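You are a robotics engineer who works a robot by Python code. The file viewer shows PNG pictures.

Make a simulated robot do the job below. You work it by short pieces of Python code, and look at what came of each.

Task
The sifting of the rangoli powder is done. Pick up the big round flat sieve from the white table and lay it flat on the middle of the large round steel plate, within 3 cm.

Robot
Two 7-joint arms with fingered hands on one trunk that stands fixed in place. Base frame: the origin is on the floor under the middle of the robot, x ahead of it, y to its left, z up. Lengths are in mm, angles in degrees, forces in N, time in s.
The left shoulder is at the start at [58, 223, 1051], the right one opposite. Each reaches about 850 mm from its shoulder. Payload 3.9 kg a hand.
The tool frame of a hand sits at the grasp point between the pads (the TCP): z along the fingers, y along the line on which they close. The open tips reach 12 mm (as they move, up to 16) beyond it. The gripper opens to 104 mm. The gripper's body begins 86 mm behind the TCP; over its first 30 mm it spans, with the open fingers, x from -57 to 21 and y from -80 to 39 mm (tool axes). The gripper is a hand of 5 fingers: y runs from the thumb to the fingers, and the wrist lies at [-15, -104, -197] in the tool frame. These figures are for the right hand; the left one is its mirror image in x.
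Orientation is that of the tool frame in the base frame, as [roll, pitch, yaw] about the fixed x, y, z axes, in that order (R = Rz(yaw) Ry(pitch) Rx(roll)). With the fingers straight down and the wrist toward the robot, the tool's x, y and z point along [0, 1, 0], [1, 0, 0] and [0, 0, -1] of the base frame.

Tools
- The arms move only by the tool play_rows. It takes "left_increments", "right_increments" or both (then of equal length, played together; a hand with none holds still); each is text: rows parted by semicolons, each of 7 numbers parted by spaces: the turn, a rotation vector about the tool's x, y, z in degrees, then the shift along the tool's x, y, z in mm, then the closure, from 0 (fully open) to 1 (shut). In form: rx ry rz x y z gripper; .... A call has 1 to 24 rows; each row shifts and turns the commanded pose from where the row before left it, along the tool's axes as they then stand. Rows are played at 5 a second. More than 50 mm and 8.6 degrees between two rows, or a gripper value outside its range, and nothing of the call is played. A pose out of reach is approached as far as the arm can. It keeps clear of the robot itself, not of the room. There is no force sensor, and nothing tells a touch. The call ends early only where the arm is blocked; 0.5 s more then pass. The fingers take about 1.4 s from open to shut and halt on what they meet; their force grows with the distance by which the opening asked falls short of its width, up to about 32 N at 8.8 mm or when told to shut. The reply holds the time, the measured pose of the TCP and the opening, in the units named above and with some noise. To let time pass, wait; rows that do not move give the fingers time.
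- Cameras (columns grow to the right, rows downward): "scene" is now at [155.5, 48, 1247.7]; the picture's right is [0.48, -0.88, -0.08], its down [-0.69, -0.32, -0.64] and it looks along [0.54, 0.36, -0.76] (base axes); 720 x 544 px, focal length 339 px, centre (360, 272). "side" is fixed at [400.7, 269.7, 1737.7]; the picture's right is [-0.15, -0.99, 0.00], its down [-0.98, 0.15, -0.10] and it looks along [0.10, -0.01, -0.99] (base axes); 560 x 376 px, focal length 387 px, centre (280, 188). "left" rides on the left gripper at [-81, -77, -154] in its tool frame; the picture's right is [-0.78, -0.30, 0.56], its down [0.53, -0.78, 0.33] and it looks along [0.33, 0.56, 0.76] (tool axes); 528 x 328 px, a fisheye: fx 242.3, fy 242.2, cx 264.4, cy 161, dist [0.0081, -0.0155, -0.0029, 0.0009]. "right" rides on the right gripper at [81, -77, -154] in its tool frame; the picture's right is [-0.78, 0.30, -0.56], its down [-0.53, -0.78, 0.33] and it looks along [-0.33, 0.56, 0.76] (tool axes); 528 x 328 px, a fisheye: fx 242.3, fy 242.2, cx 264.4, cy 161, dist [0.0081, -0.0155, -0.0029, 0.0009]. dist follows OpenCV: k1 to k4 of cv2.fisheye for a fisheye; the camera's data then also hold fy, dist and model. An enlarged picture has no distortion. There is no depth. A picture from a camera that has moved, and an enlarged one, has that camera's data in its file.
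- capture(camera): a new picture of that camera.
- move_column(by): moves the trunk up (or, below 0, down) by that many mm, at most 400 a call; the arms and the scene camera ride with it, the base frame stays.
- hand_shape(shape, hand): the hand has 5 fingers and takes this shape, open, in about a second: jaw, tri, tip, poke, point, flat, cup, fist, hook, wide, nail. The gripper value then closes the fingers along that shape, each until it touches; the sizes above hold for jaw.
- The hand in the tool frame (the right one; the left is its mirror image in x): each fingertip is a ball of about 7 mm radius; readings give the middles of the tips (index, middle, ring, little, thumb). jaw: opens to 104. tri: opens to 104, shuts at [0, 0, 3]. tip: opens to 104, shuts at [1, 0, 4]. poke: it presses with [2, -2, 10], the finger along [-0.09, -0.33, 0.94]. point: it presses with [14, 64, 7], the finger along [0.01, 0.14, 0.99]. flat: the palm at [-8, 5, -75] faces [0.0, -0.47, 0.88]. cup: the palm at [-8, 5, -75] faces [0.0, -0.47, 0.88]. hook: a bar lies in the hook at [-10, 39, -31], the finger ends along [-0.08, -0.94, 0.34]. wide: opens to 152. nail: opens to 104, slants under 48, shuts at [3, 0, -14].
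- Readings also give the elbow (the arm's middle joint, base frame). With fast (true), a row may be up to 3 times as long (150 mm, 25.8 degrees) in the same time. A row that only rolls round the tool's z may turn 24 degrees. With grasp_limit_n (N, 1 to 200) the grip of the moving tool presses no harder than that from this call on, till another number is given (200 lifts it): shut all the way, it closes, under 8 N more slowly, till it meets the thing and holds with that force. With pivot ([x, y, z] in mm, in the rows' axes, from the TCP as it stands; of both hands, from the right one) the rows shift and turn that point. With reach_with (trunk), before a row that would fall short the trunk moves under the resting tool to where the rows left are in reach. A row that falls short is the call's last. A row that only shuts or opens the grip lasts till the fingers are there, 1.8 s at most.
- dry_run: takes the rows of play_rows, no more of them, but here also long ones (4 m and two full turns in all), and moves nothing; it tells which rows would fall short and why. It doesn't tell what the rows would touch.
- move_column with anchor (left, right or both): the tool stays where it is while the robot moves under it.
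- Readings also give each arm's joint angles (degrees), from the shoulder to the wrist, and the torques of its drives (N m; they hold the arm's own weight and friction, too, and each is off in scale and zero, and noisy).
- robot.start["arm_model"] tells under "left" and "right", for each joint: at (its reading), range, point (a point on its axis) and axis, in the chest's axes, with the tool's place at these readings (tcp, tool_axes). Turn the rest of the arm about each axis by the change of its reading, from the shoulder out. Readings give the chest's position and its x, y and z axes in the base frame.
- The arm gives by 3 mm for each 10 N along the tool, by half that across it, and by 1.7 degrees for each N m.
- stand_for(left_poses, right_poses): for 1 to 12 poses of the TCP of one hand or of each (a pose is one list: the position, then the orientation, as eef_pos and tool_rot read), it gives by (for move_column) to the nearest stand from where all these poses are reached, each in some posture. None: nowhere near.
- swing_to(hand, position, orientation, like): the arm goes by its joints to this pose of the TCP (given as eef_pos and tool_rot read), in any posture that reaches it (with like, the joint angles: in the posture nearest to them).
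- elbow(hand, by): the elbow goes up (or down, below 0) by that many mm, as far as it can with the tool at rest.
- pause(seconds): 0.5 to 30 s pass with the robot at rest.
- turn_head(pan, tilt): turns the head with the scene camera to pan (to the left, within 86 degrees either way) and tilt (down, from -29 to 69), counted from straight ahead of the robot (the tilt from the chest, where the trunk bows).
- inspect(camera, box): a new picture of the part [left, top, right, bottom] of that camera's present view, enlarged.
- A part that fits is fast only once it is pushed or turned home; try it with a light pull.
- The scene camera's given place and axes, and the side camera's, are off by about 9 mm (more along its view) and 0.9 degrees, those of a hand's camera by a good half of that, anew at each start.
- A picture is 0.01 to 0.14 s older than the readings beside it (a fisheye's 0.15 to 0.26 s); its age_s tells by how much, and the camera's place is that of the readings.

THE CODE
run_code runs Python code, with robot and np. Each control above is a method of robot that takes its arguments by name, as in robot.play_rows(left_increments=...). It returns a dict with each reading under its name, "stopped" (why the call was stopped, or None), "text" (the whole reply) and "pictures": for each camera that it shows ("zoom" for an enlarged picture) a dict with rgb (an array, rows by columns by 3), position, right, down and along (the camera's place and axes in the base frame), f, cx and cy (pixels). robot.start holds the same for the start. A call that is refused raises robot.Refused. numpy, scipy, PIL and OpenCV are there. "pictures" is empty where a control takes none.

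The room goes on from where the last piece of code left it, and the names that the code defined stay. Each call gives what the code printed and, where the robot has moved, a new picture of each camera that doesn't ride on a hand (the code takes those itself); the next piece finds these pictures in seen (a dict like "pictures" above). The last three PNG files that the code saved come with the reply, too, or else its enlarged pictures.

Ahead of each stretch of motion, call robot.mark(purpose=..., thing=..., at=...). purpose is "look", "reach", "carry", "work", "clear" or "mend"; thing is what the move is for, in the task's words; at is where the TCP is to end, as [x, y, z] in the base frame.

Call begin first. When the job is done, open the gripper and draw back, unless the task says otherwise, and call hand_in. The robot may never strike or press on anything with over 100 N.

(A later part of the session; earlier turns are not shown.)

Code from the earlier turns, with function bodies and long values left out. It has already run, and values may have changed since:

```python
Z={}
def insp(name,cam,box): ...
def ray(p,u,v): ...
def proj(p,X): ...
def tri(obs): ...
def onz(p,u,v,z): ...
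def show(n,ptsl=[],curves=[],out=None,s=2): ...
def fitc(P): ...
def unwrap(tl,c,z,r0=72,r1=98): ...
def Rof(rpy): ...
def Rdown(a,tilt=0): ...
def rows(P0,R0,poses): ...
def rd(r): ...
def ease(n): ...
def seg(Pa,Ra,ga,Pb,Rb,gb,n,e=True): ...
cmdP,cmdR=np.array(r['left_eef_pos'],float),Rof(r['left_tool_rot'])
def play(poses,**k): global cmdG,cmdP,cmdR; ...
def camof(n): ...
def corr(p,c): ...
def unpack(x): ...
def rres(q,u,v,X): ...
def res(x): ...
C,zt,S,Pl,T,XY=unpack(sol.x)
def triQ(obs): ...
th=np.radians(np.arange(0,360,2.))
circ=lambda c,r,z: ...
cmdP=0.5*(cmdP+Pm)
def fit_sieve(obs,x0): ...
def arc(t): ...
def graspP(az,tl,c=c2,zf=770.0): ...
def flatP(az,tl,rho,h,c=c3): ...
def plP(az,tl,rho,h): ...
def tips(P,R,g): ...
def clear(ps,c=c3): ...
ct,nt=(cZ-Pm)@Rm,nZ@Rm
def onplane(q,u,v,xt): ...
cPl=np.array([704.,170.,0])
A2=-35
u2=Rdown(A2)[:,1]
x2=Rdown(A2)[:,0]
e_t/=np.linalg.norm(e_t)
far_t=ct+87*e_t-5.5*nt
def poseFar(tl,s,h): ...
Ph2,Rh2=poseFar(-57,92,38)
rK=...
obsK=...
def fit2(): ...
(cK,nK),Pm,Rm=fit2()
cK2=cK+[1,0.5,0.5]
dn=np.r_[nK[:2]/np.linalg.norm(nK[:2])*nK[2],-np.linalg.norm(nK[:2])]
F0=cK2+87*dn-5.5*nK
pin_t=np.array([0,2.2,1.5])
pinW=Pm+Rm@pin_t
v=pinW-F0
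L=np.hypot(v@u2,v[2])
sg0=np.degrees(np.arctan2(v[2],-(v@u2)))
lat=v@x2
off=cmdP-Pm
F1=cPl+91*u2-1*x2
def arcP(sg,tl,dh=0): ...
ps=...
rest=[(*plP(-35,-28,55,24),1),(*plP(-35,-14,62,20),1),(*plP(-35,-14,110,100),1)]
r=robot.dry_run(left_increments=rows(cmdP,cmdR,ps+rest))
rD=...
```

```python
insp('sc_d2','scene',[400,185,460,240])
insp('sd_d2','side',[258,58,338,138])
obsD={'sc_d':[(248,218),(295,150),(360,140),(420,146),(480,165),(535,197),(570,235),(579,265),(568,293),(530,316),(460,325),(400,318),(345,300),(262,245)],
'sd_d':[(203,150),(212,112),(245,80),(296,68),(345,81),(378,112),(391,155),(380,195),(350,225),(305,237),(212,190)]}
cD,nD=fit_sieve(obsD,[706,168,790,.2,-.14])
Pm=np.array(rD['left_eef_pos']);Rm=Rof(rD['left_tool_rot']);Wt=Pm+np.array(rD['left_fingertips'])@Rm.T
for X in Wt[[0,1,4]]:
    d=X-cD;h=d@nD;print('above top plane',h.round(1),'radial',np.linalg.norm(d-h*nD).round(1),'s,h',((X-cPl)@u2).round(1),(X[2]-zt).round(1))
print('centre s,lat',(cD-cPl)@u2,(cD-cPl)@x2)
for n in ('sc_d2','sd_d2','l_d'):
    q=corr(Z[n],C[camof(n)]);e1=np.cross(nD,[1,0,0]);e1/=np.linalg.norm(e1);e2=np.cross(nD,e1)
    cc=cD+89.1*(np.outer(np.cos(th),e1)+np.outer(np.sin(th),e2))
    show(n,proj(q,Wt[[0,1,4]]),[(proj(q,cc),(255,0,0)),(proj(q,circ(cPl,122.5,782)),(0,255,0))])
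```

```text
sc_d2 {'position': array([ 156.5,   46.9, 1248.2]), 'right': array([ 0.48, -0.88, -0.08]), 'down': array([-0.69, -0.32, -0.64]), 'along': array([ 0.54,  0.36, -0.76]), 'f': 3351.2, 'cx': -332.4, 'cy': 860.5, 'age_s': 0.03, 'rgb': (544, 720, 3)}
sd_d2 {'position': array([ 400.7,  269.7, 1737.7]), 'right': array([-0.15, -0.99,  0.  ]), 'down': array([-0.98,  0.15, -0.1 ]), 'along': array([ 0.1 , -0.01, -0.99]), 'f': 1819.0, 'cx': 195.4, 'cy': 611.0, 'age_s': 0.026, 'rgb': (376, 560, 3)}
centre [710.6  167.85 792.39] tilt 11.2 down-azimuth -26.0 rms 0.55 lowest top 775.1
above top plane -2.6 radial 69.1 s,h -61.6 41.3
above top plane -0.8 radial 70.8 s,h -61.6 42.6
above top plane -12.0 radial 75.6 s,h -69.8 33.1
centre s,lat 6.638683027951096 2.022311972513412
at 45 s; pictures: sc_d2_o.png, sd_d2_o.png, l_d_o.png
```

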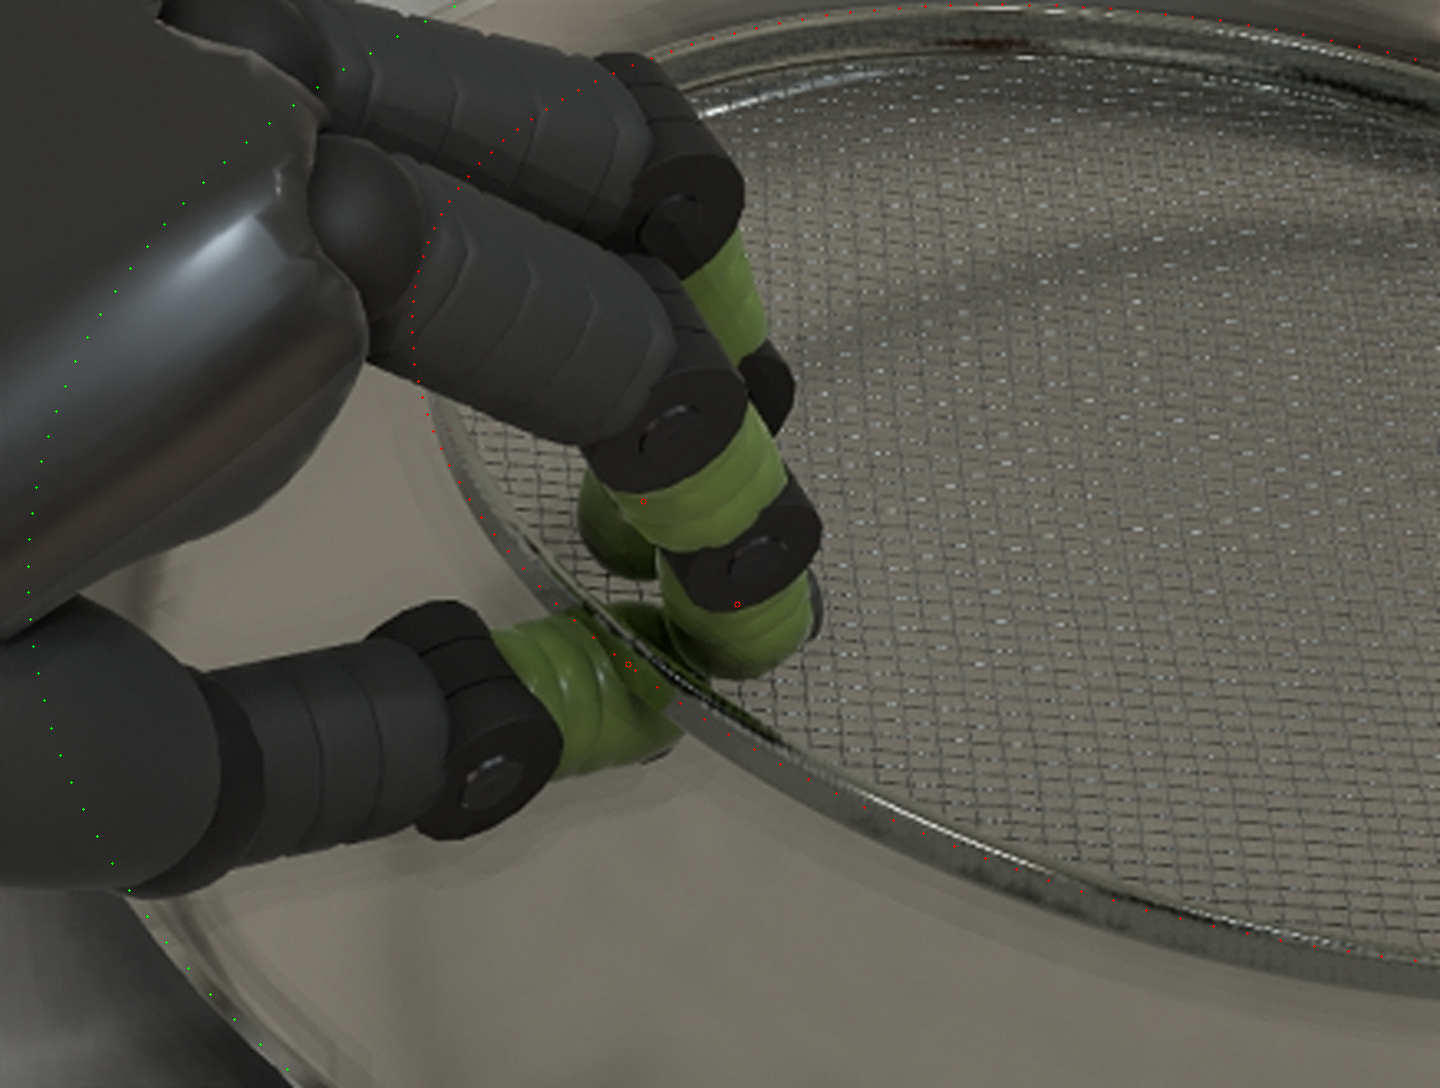

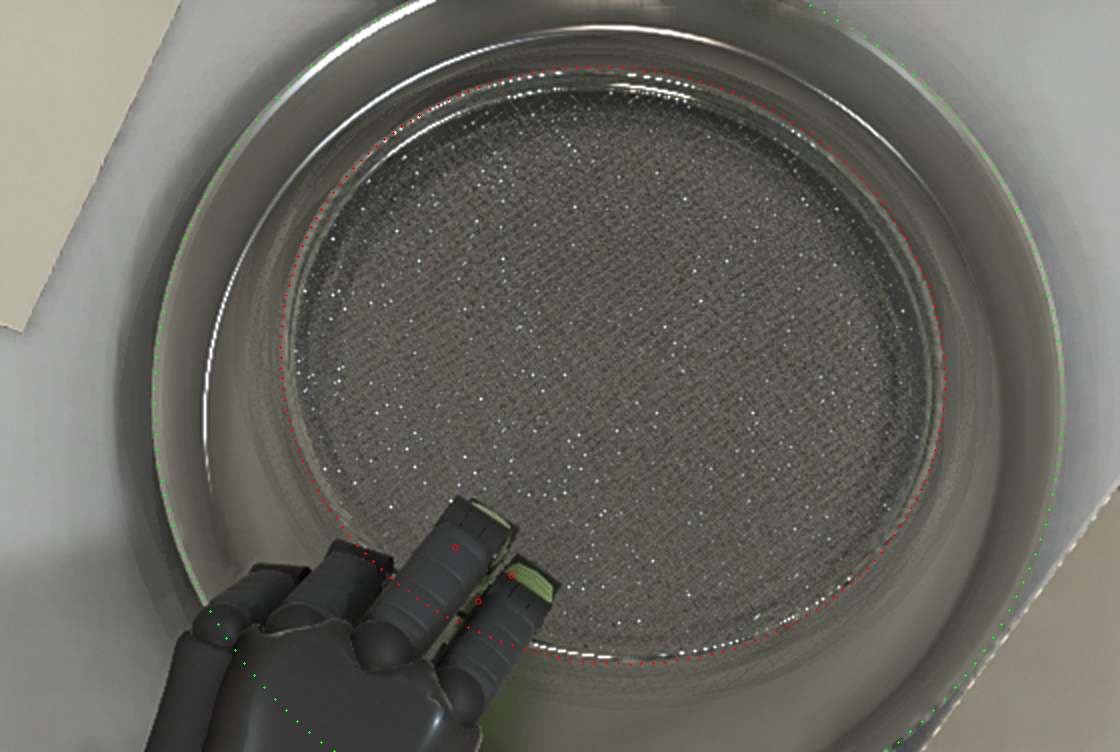

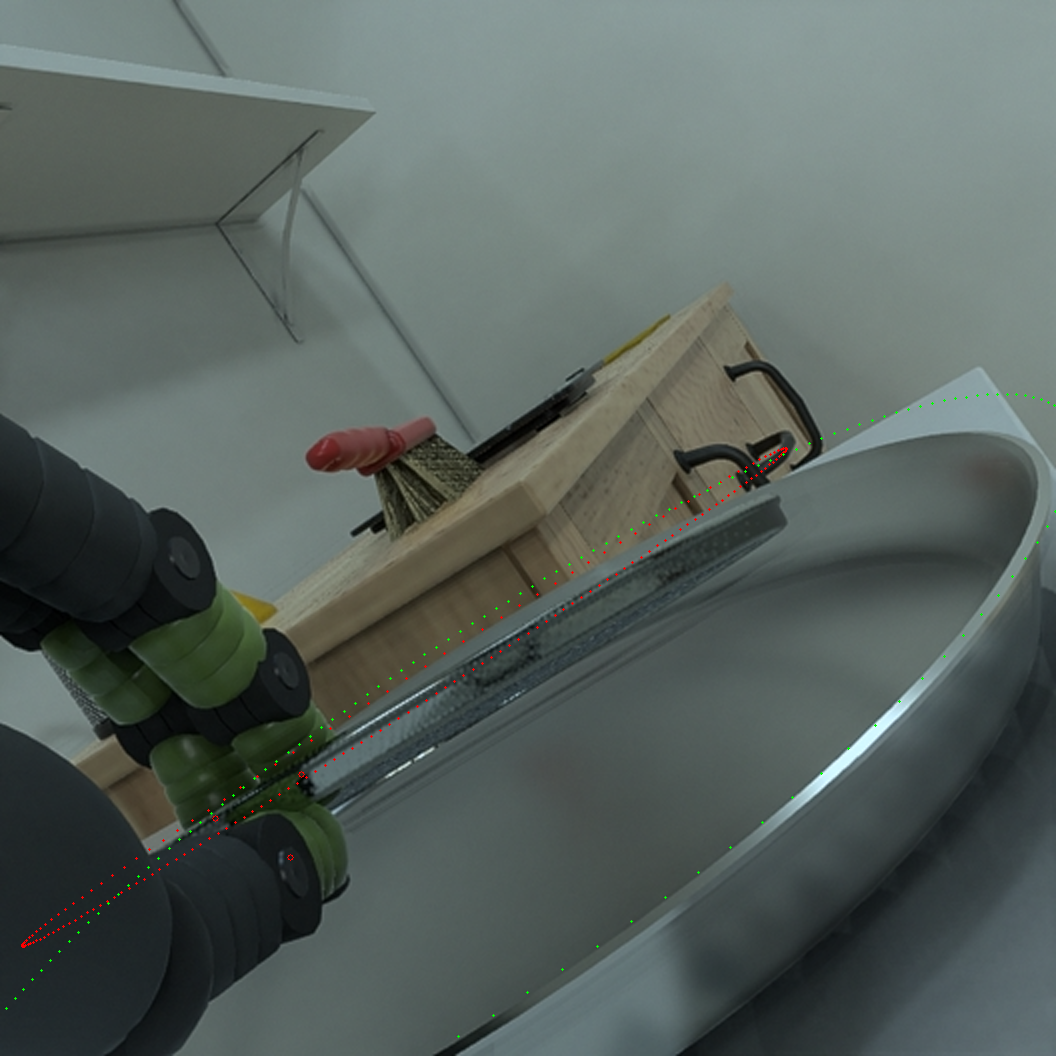

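```python
latB=(Wt[2+2]-cPl)@x2 if False else (Wt[4]-cPl)@x2
offD=0.5*(cmdP-Pm)
def thumbP(s,h,tl,w):
    R=Rdown(A2,tl);B=cPl+s*u2+latB*x2;B[2]=zt+h
    return B-R@np.array([-1.,-(w/2+7),2.6])+offD,R,1-w/104
ps=[(cmdP.copy(),cmdR,0.93)]+[thumbP(*a) for a in ((-72.5,25,-47,13),(-73,20,-41,21),(-74,15.5,-34,29),(-77,12.5,-27,35),(-81,11,-21,39),(-86,10.5,-17,41),(-90.5,10.5,-14.5,41),(-94,11,-13,41),(-97,13,-12,41))]
for P,R,g in ps: print(P,round(g,2))
r=robot.dry_run(left_increments=rows(cmdP,cmdR,ps+[thumbP(-100,45,-12,50),thumbP(-170,140,-12,104)]));print(r['text'][:300])
if 'every row is in reach' in r['text']:
    robot.mark(purpose='carry',thing='big round flat sieve',at=ps[-1][0].round().tolist())
    rR=play(ps)
    insp('sc_r','scene',[370,160,540,280])
    insp('l_r','left',[215,60,395,260])
    insp('sd_r','side',[235,45,365,165])
```

```text
[653.81 215.91 800.09] 0.93
[654.57 212.9  798.2 ] 0.88
[657.59 210.78 794.99] 0.8
[660.76 208.57 791.23] 0.72
[661.81 207.83 787.49] 0.66
[661.12 208.31 784.47] 0.62
[658.44 210.19 782.58] 0.61
[655.11 212.52 781.45] 0.61
[652.44 214.39 781.27] 0.61
[650.1  216.03 782.81] 0.61
every row is in reach
left fingertips at the last pose, as now bent (base frame): [[616.0, 230.0, 916.0], [626.0, 243.0, 917.0], [615.0, 271.0, 980.0], [621.0, 282.0, 986.0], [609.0, 241.0, 914.0]]
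clock 47.1
stopped None
left_eef_pos [651.3, 216.9, 784.1]
left_tool_rot [167.8, -0.1, 55.3]
left_width 40.2
left_shape tri
left_fingertips [[-8.8, 27.0, 4.6], [8.7, 26.8, 4.1], [24.4, -8.0, -55.6], [36.1, -8.3, -62.6], [0.8, -28.9, 3.5]]
left_joint angles [118.0, 40.3, -138.7, 83.5, 133.1, -8.1, -24.4]
left_joint torques [19.14, -2.07, 5.27, -1.9, 0.19, 0.8, 0.07]
left_elbow [309.1, 423.2, 1117.4]
right_eef_pos [518.0, 13.6, 979.9]
chest position [21.7, 0.6, 1056.5]
cmd [650.1 216.  782.8] err [1.2 0.9 1.3]
sc_r {'position': array([ 158.3,   46.8, 1246.3]), 'right': array([ 0.48, -0.88, -0.08]), 'down': array([-0.7 , -0.32, -0.64]), 'along': array([ 0.54,  0.36, -0.76]), 'f': 1435.0, 'cx': -42.4, 'cy': 492.2, 'age_s': 0.036, 'rgb': (544, 720, 3)}
l_r {'position': array([516.1, 212.2, 918.4]), 'right': array([-0.58, -0.54, -0.61]), 'down': array([-0.26,  0.83, -0.49]), 'along': array([ 0.77, -0.13, -0.63]), 'f': 538.0, 'cx': 150.6, 'cy': 266.8, 'age_s': 0.248, 'rgb': (528, 528, 3)}
sd_r {'position': array([ 400.7,  269.7, 1737.7]), 'right': array([-0.15, -0.99,  0.  ]), 'down': array([-0.98,  0.15, -0.1 ]), 'along': array([ 0.1 , -0.01, -0.99]), 'f': 1212.7, 'cx': 217.3, 'cy': 448.1, 'age_s': 0.033, 'rgb': (376, 560, 3)}
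at 47 s; pictures: scene, side, sc_r.png, l_r.png, sd_r.png
```

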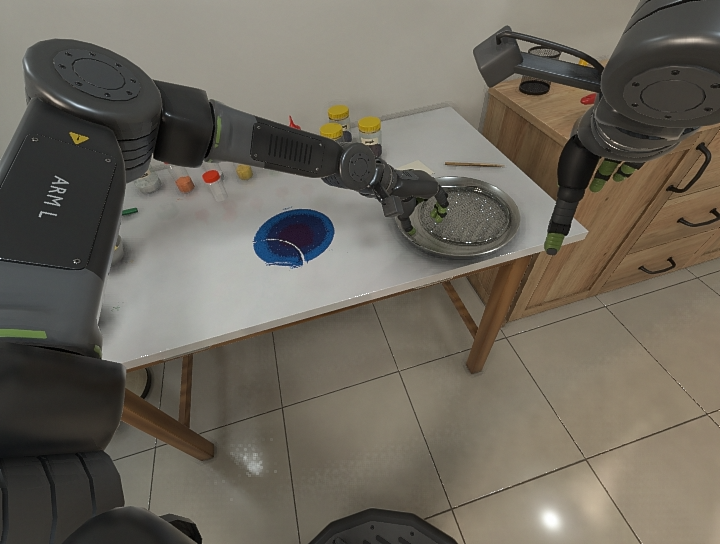

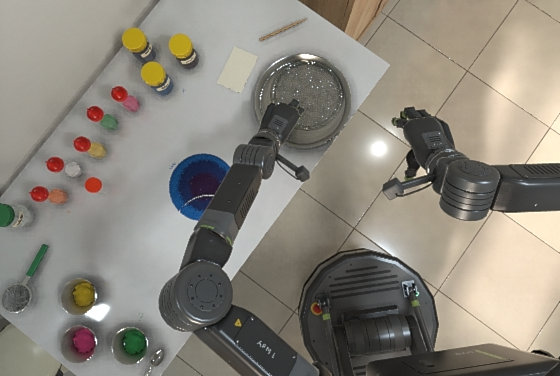

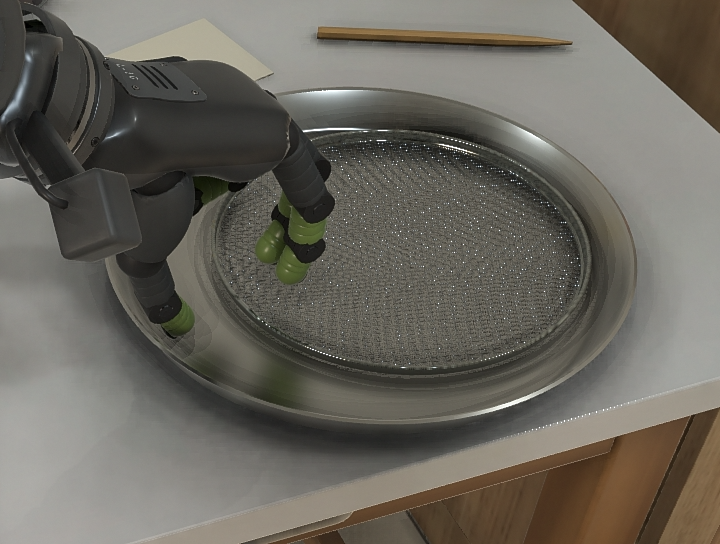

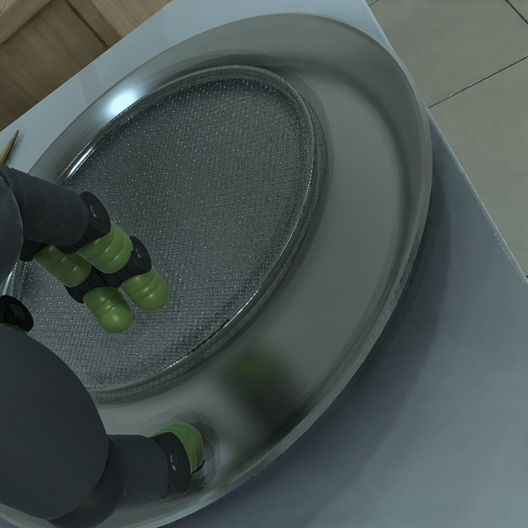

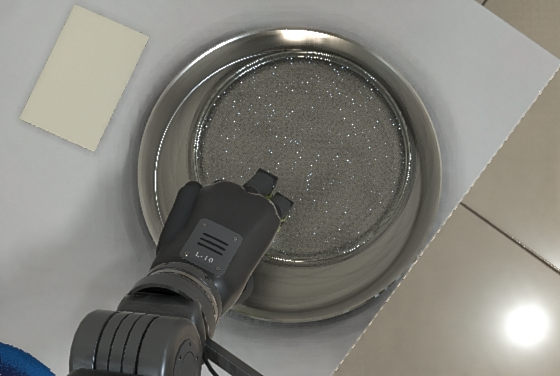

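```python
insp('sd_r2','side',[262,55,348,135])
insp('sc_r2','scene',[440,175,525,255])
obsR={'sc_r':[(214,238),(228,198),(330,133),(390,129),(450,137),(510,159),(560,193),(586,230),(591,265),(575,310),(530,348),(470,368),(420,371),(350,362),(280,331),(235,290)],
'l_r':[(235,65),(272,71),(300,95),(315,135),(314,185),(295,245),(255,300),(205,350),(150,381),(110,392),(190,72),(140,100),(90,148)],
'sd_r':[(193,140),(203,103),(230,72),(270,55),(305,53),(345,63),(385,93),(410,150),(405,195),(380,235),(340,259),(300,264)]}
cR,nR=fit_sieve(obsR,[720,160,770,0,0])
for n,l in obsR.items(): print(n,fitc(np.array([onz(corr(Z[n],C[camof(n)]),u,v,770) for u,v in l])))
pl={'sc_r':[(106,265),(290,91),(350,87),(430,97),(510,123),(580,168),(625,225),(637,275),(620,335),(570,385),(490,415),(400,425),(300,412),(210,378),(140,322)],
'sd_r':[(137,180),(150,118),(185,68),(235,36),(290,27),(350,39),(400,74),(432,125),(441,175),(428,235),(395,283),(345,315),(290,323),(150,235)]}
for n,l in pl.items(): print('plate',n,fitc(np.array([onz(corr(Z[n],C[camof(n)]),u,v,782) for u,v in l])))
Pm=np.array(rR['left_eef_pos']);Rm=Rof(rR['left_tool_rot']);Wt=Pm+np.array(rR['left_fingertips'])@Rm.T
for X in Wt[[0,1,4]]: print(((X-cPl)@u2).round(1),((X-cPl)@x2).round(1),(X[2]-zt).round(1))
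print('centre s,lat',(cR-cPl)@u2,(cR-cPl)@x2)
for n in ('sd_r2','sc_r2'):
    q=corr(Z[n],C[camof(n)]);e1=np.cross(nR,[1,0,0]);e1/=np.linalg.norm(e1);e2=np.cross(nR,e1)
    cc=cR+89.1*(np.outer(np.cos(th),e1)+np.outer(np.sin(th),e2))
    show(n,[],[(proj(q,cc),(255,0,0)),(proj(q,circ(cPl,122.5,782)),(0,255,0))])
```

```text
sd_r2 {'position': array([ 400.7,  269.7, 1737.7]), 'right': array([-0.15, -0.99,  0.  ]), 'down': array([-0.98,  0.15, -0.1 ]), 'along': array([ 0.1 , -0.01, -0.99]), 'f': 1819.0, 'cx': 162.5, 'cy': 625.1, 'age_s': 0.033, 'rgb': (376, 560, 3)}
sc_r2 {'position': array([ 158.3,   46.8, 1246.3]), 'right': array([ 0.48, -0.88, -0.08]), 'down': array([-0.7 , -0.32, -0.64]), 'along': array([ 0.54,  0.36, -0.76]), 'f': 2304.0, 'cx': -473.0, 'cy': 659.6, 'age_s': 0.036, 'rgb': (544, 720, 3)}
centre [720.01 157.45 772.09] tilt 1.3 down-azimuth -83.0 rms 1.89 lowest top 770.1
sc_r (array([723.3, 156.2]), np.float64(89.4), np.float64(0.86))
l_r (array([722.2, 159.5]), np.float64(88.2), np.float64(1.56))
sd_r (array([718.6, 158.8]), np.float64(90.6), np.float64(1.3))
plate sc_r (array([704.1, 169.3]), np.float64(122.3), np.float64(1.28))
plate sd_r (array([703.1, 170.5]), np.float64(123.2), np.float64(0.55))
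-42.7 -0.5 23.4
-43.1 17.0 23.9
-97.6 8.9 12.7
centre s,lat 20.315443855999355 -1.0959861474396269
at 47 s; pictures: sc_r2.png, sd_r2_o.png, sc_r2_o.png
```

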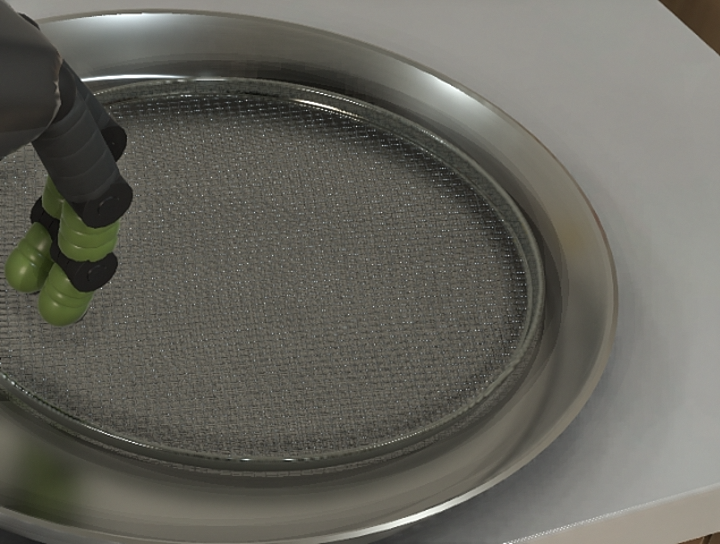

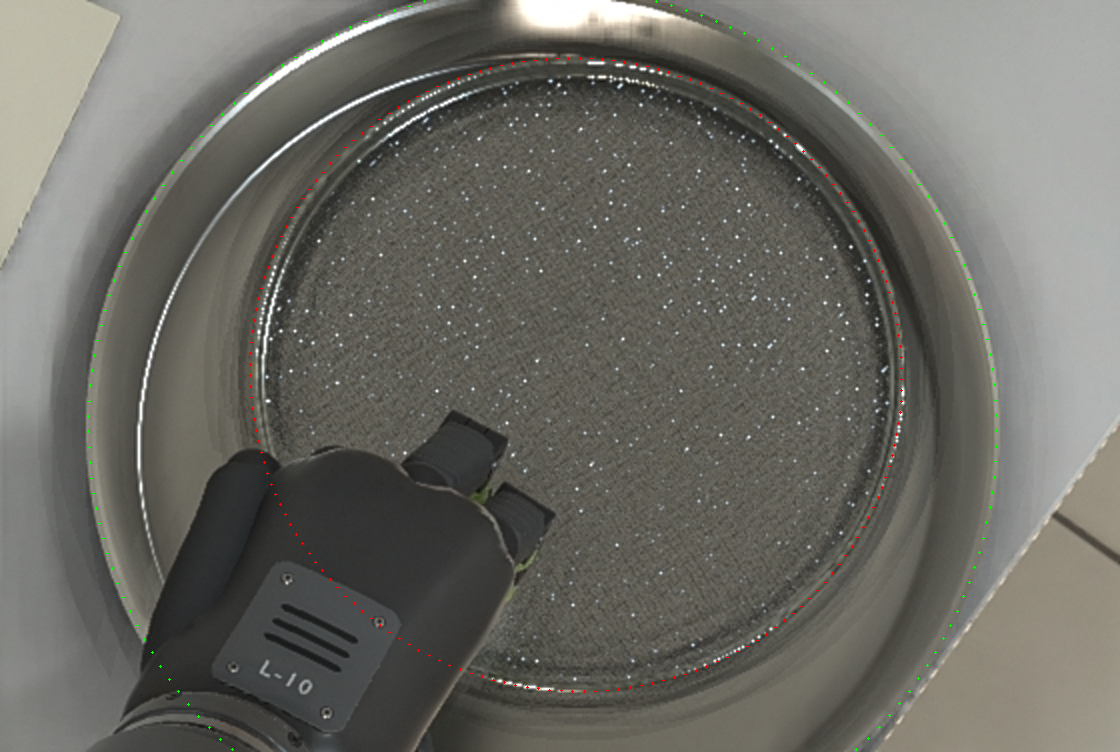

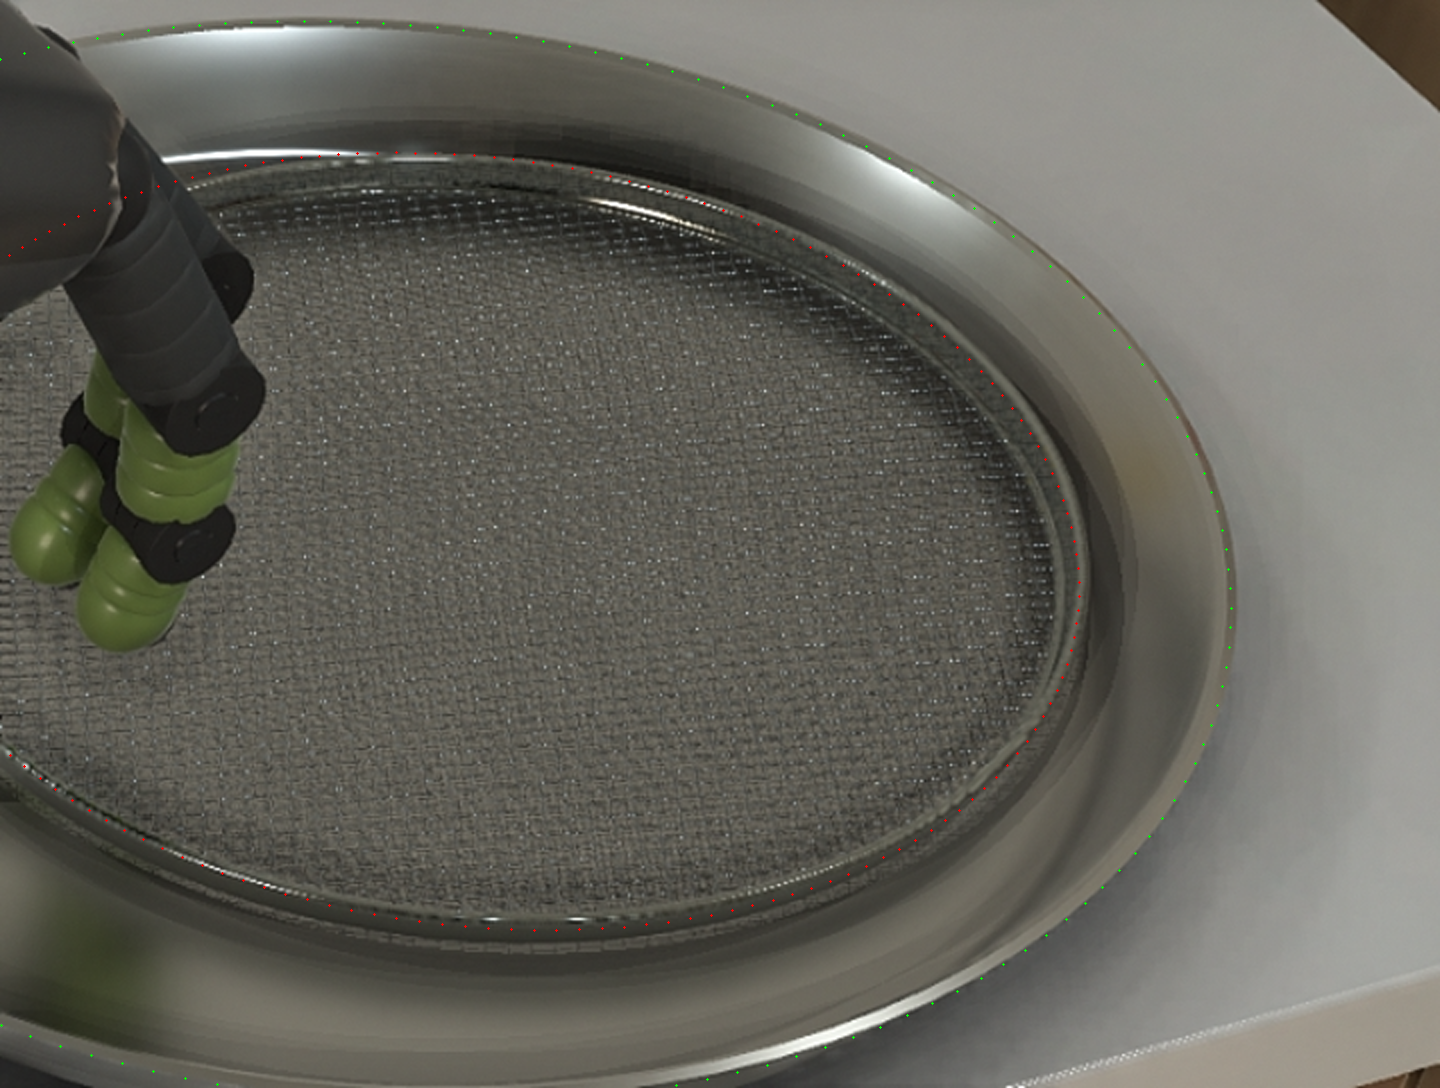

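```python
P1=cmdP.copy();R1=cmdR
ps=[(P1+[0,0,10],R1,.61),(P1+[0,0,30],R1,.58),(P1-6*u2+[0,0,58],R1,.45),(P1-20*u2+[0,0,88],R1,.3),(P1-40*u2+[0,0,114],R1,.15),(P1-60*u2+[0,0,132],R1,0.),(P1-72*u2+[0,0,140],R1,0.)]
r=robot.dry_run(left_increments=rows(cmdP,cmdR,ps));print(r['text'][:200])
if 'every row is in reach' in r['text']:
    robot.mark(purpose='clear',thing='big round flat sieve',at=ps[-1][0].round().tolist())
    rE=play(ps)
    insp('sc_e','scene',[380,160,540,275])
    insp('sd_e','side',[235,40,370,165])
    insp('sc_e2','scene',[240,200,345,280])
```

```text
every row is in reach
left fingertips at the last pose, as now bent (base frame): [[608.0, 234.0, 925.0], [619.0, 249.0, 925.0], [589.0, 289.0, 977.0], [595.0, 299.0, 983.0], [568.0, 273.0, 915.0]]
clock 49.0
stopped None
left_eef_pos [593.1, 258.0, 923.2]
left_tool_rot [167.9, 0.0, 55.0]
left_width 102.5
left_shape tri
left_fingertips [[-8.8, 56.9, 4.1], [8.5, 58.7, 4.2], [24.4, -8.0, -55.6], [36.1, -8.3, -62.6], [0.2, -59.6, 1.9]]
left_joint angles [130.4, 59.3, -123.9, 97.6, 107.4, -32.5, -4.2]
left_joint torques [14.57, -5.25, 6.73, -1.72, 0.22, 0.77, 0.07]
left_elbow [220.5, 497.3, 1136.3]
right_eef_pos [518.2, 13.5, 979.7]
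chest position [20.2, 1.8, 1057.2]
cmd [591.1 257.3 922.8] err [2.  0.7 0.4]
sc_e {'position': array([ 156.4,   47.2, 1248.8]), 'right': array([ 0.48, -0.88, -0.08]), 'down': array([-0.69, -0.32, -0.65]), 'along': array([ 0.54,  0.36, -0.76]), 'f': 1524.7, 'cx': -90.0, 'cy': 517.2, 'age_s': 0.041, 'rgb': (544, 720, 3)}
sd_e {'position': array([ 400.7,  269.7, 1737.7]), 'right': array([-0.15, -0.99,  0.  ]), 'down': array([-0.98,  0.15, -0.1 ]), 'along': array([ 0.1 , -0.01, -0.99]), 'f': 1164.2, 'cx': 212.3, 'cy': 445.2, 'age_s': 0.037, 'rgb': (376, 560, 3)}
sc_e2 {'position': array([ 156.4,   47.2, 1248.8]), 'right': array([ 0.48, -0.88, -0.08]), 'down': array([-0.69, -0.32, -0.65]), 'along': array([ 0.54,  0.36, -0.76]), 'f': 2304.0, 'cx': 819.0, 'cy': 489.6, 'age_s': 0.041, 'rgb': (544, 720, 3)}
at 49 s; pictures: scene, side, sc_e.png, sd_e.png, sc_e2.png
```

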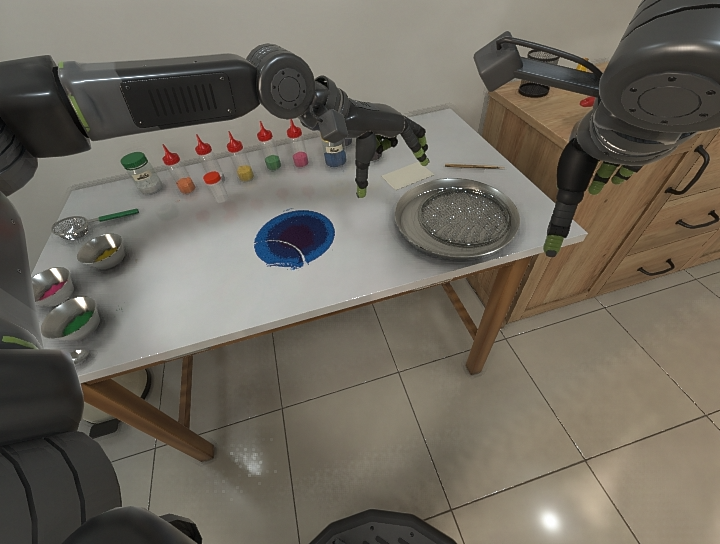

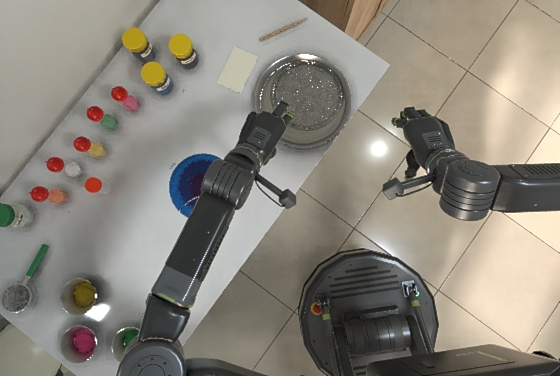

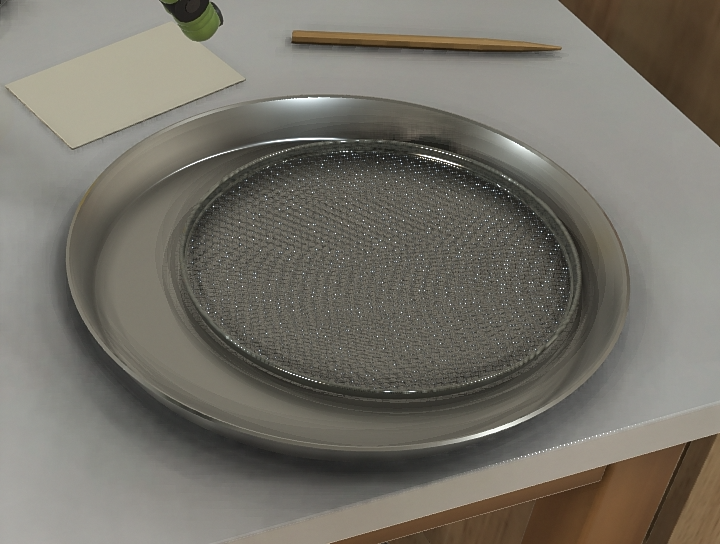

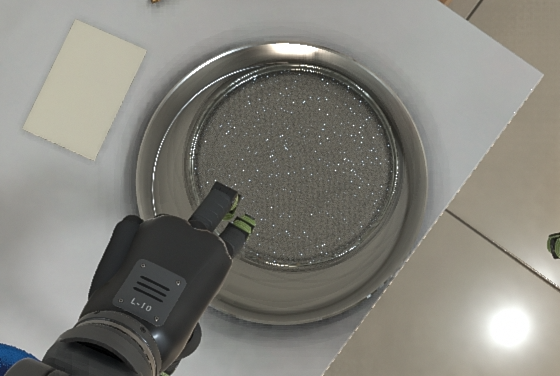

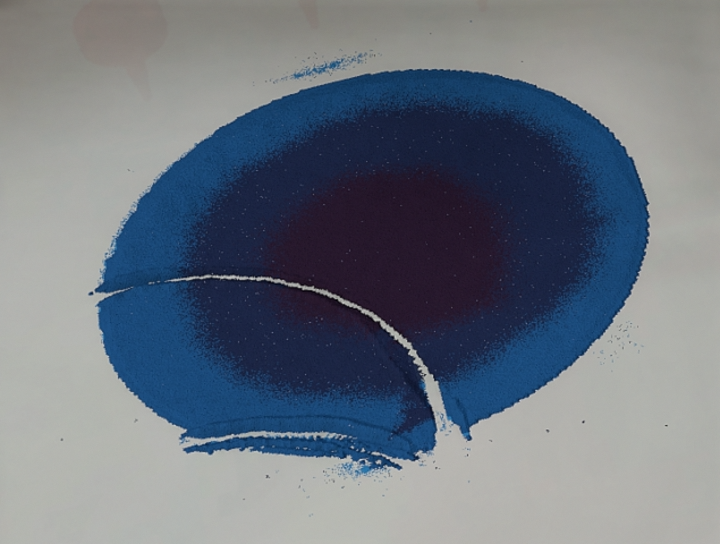

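Request:
hand_in()

```text
Handed in.
```

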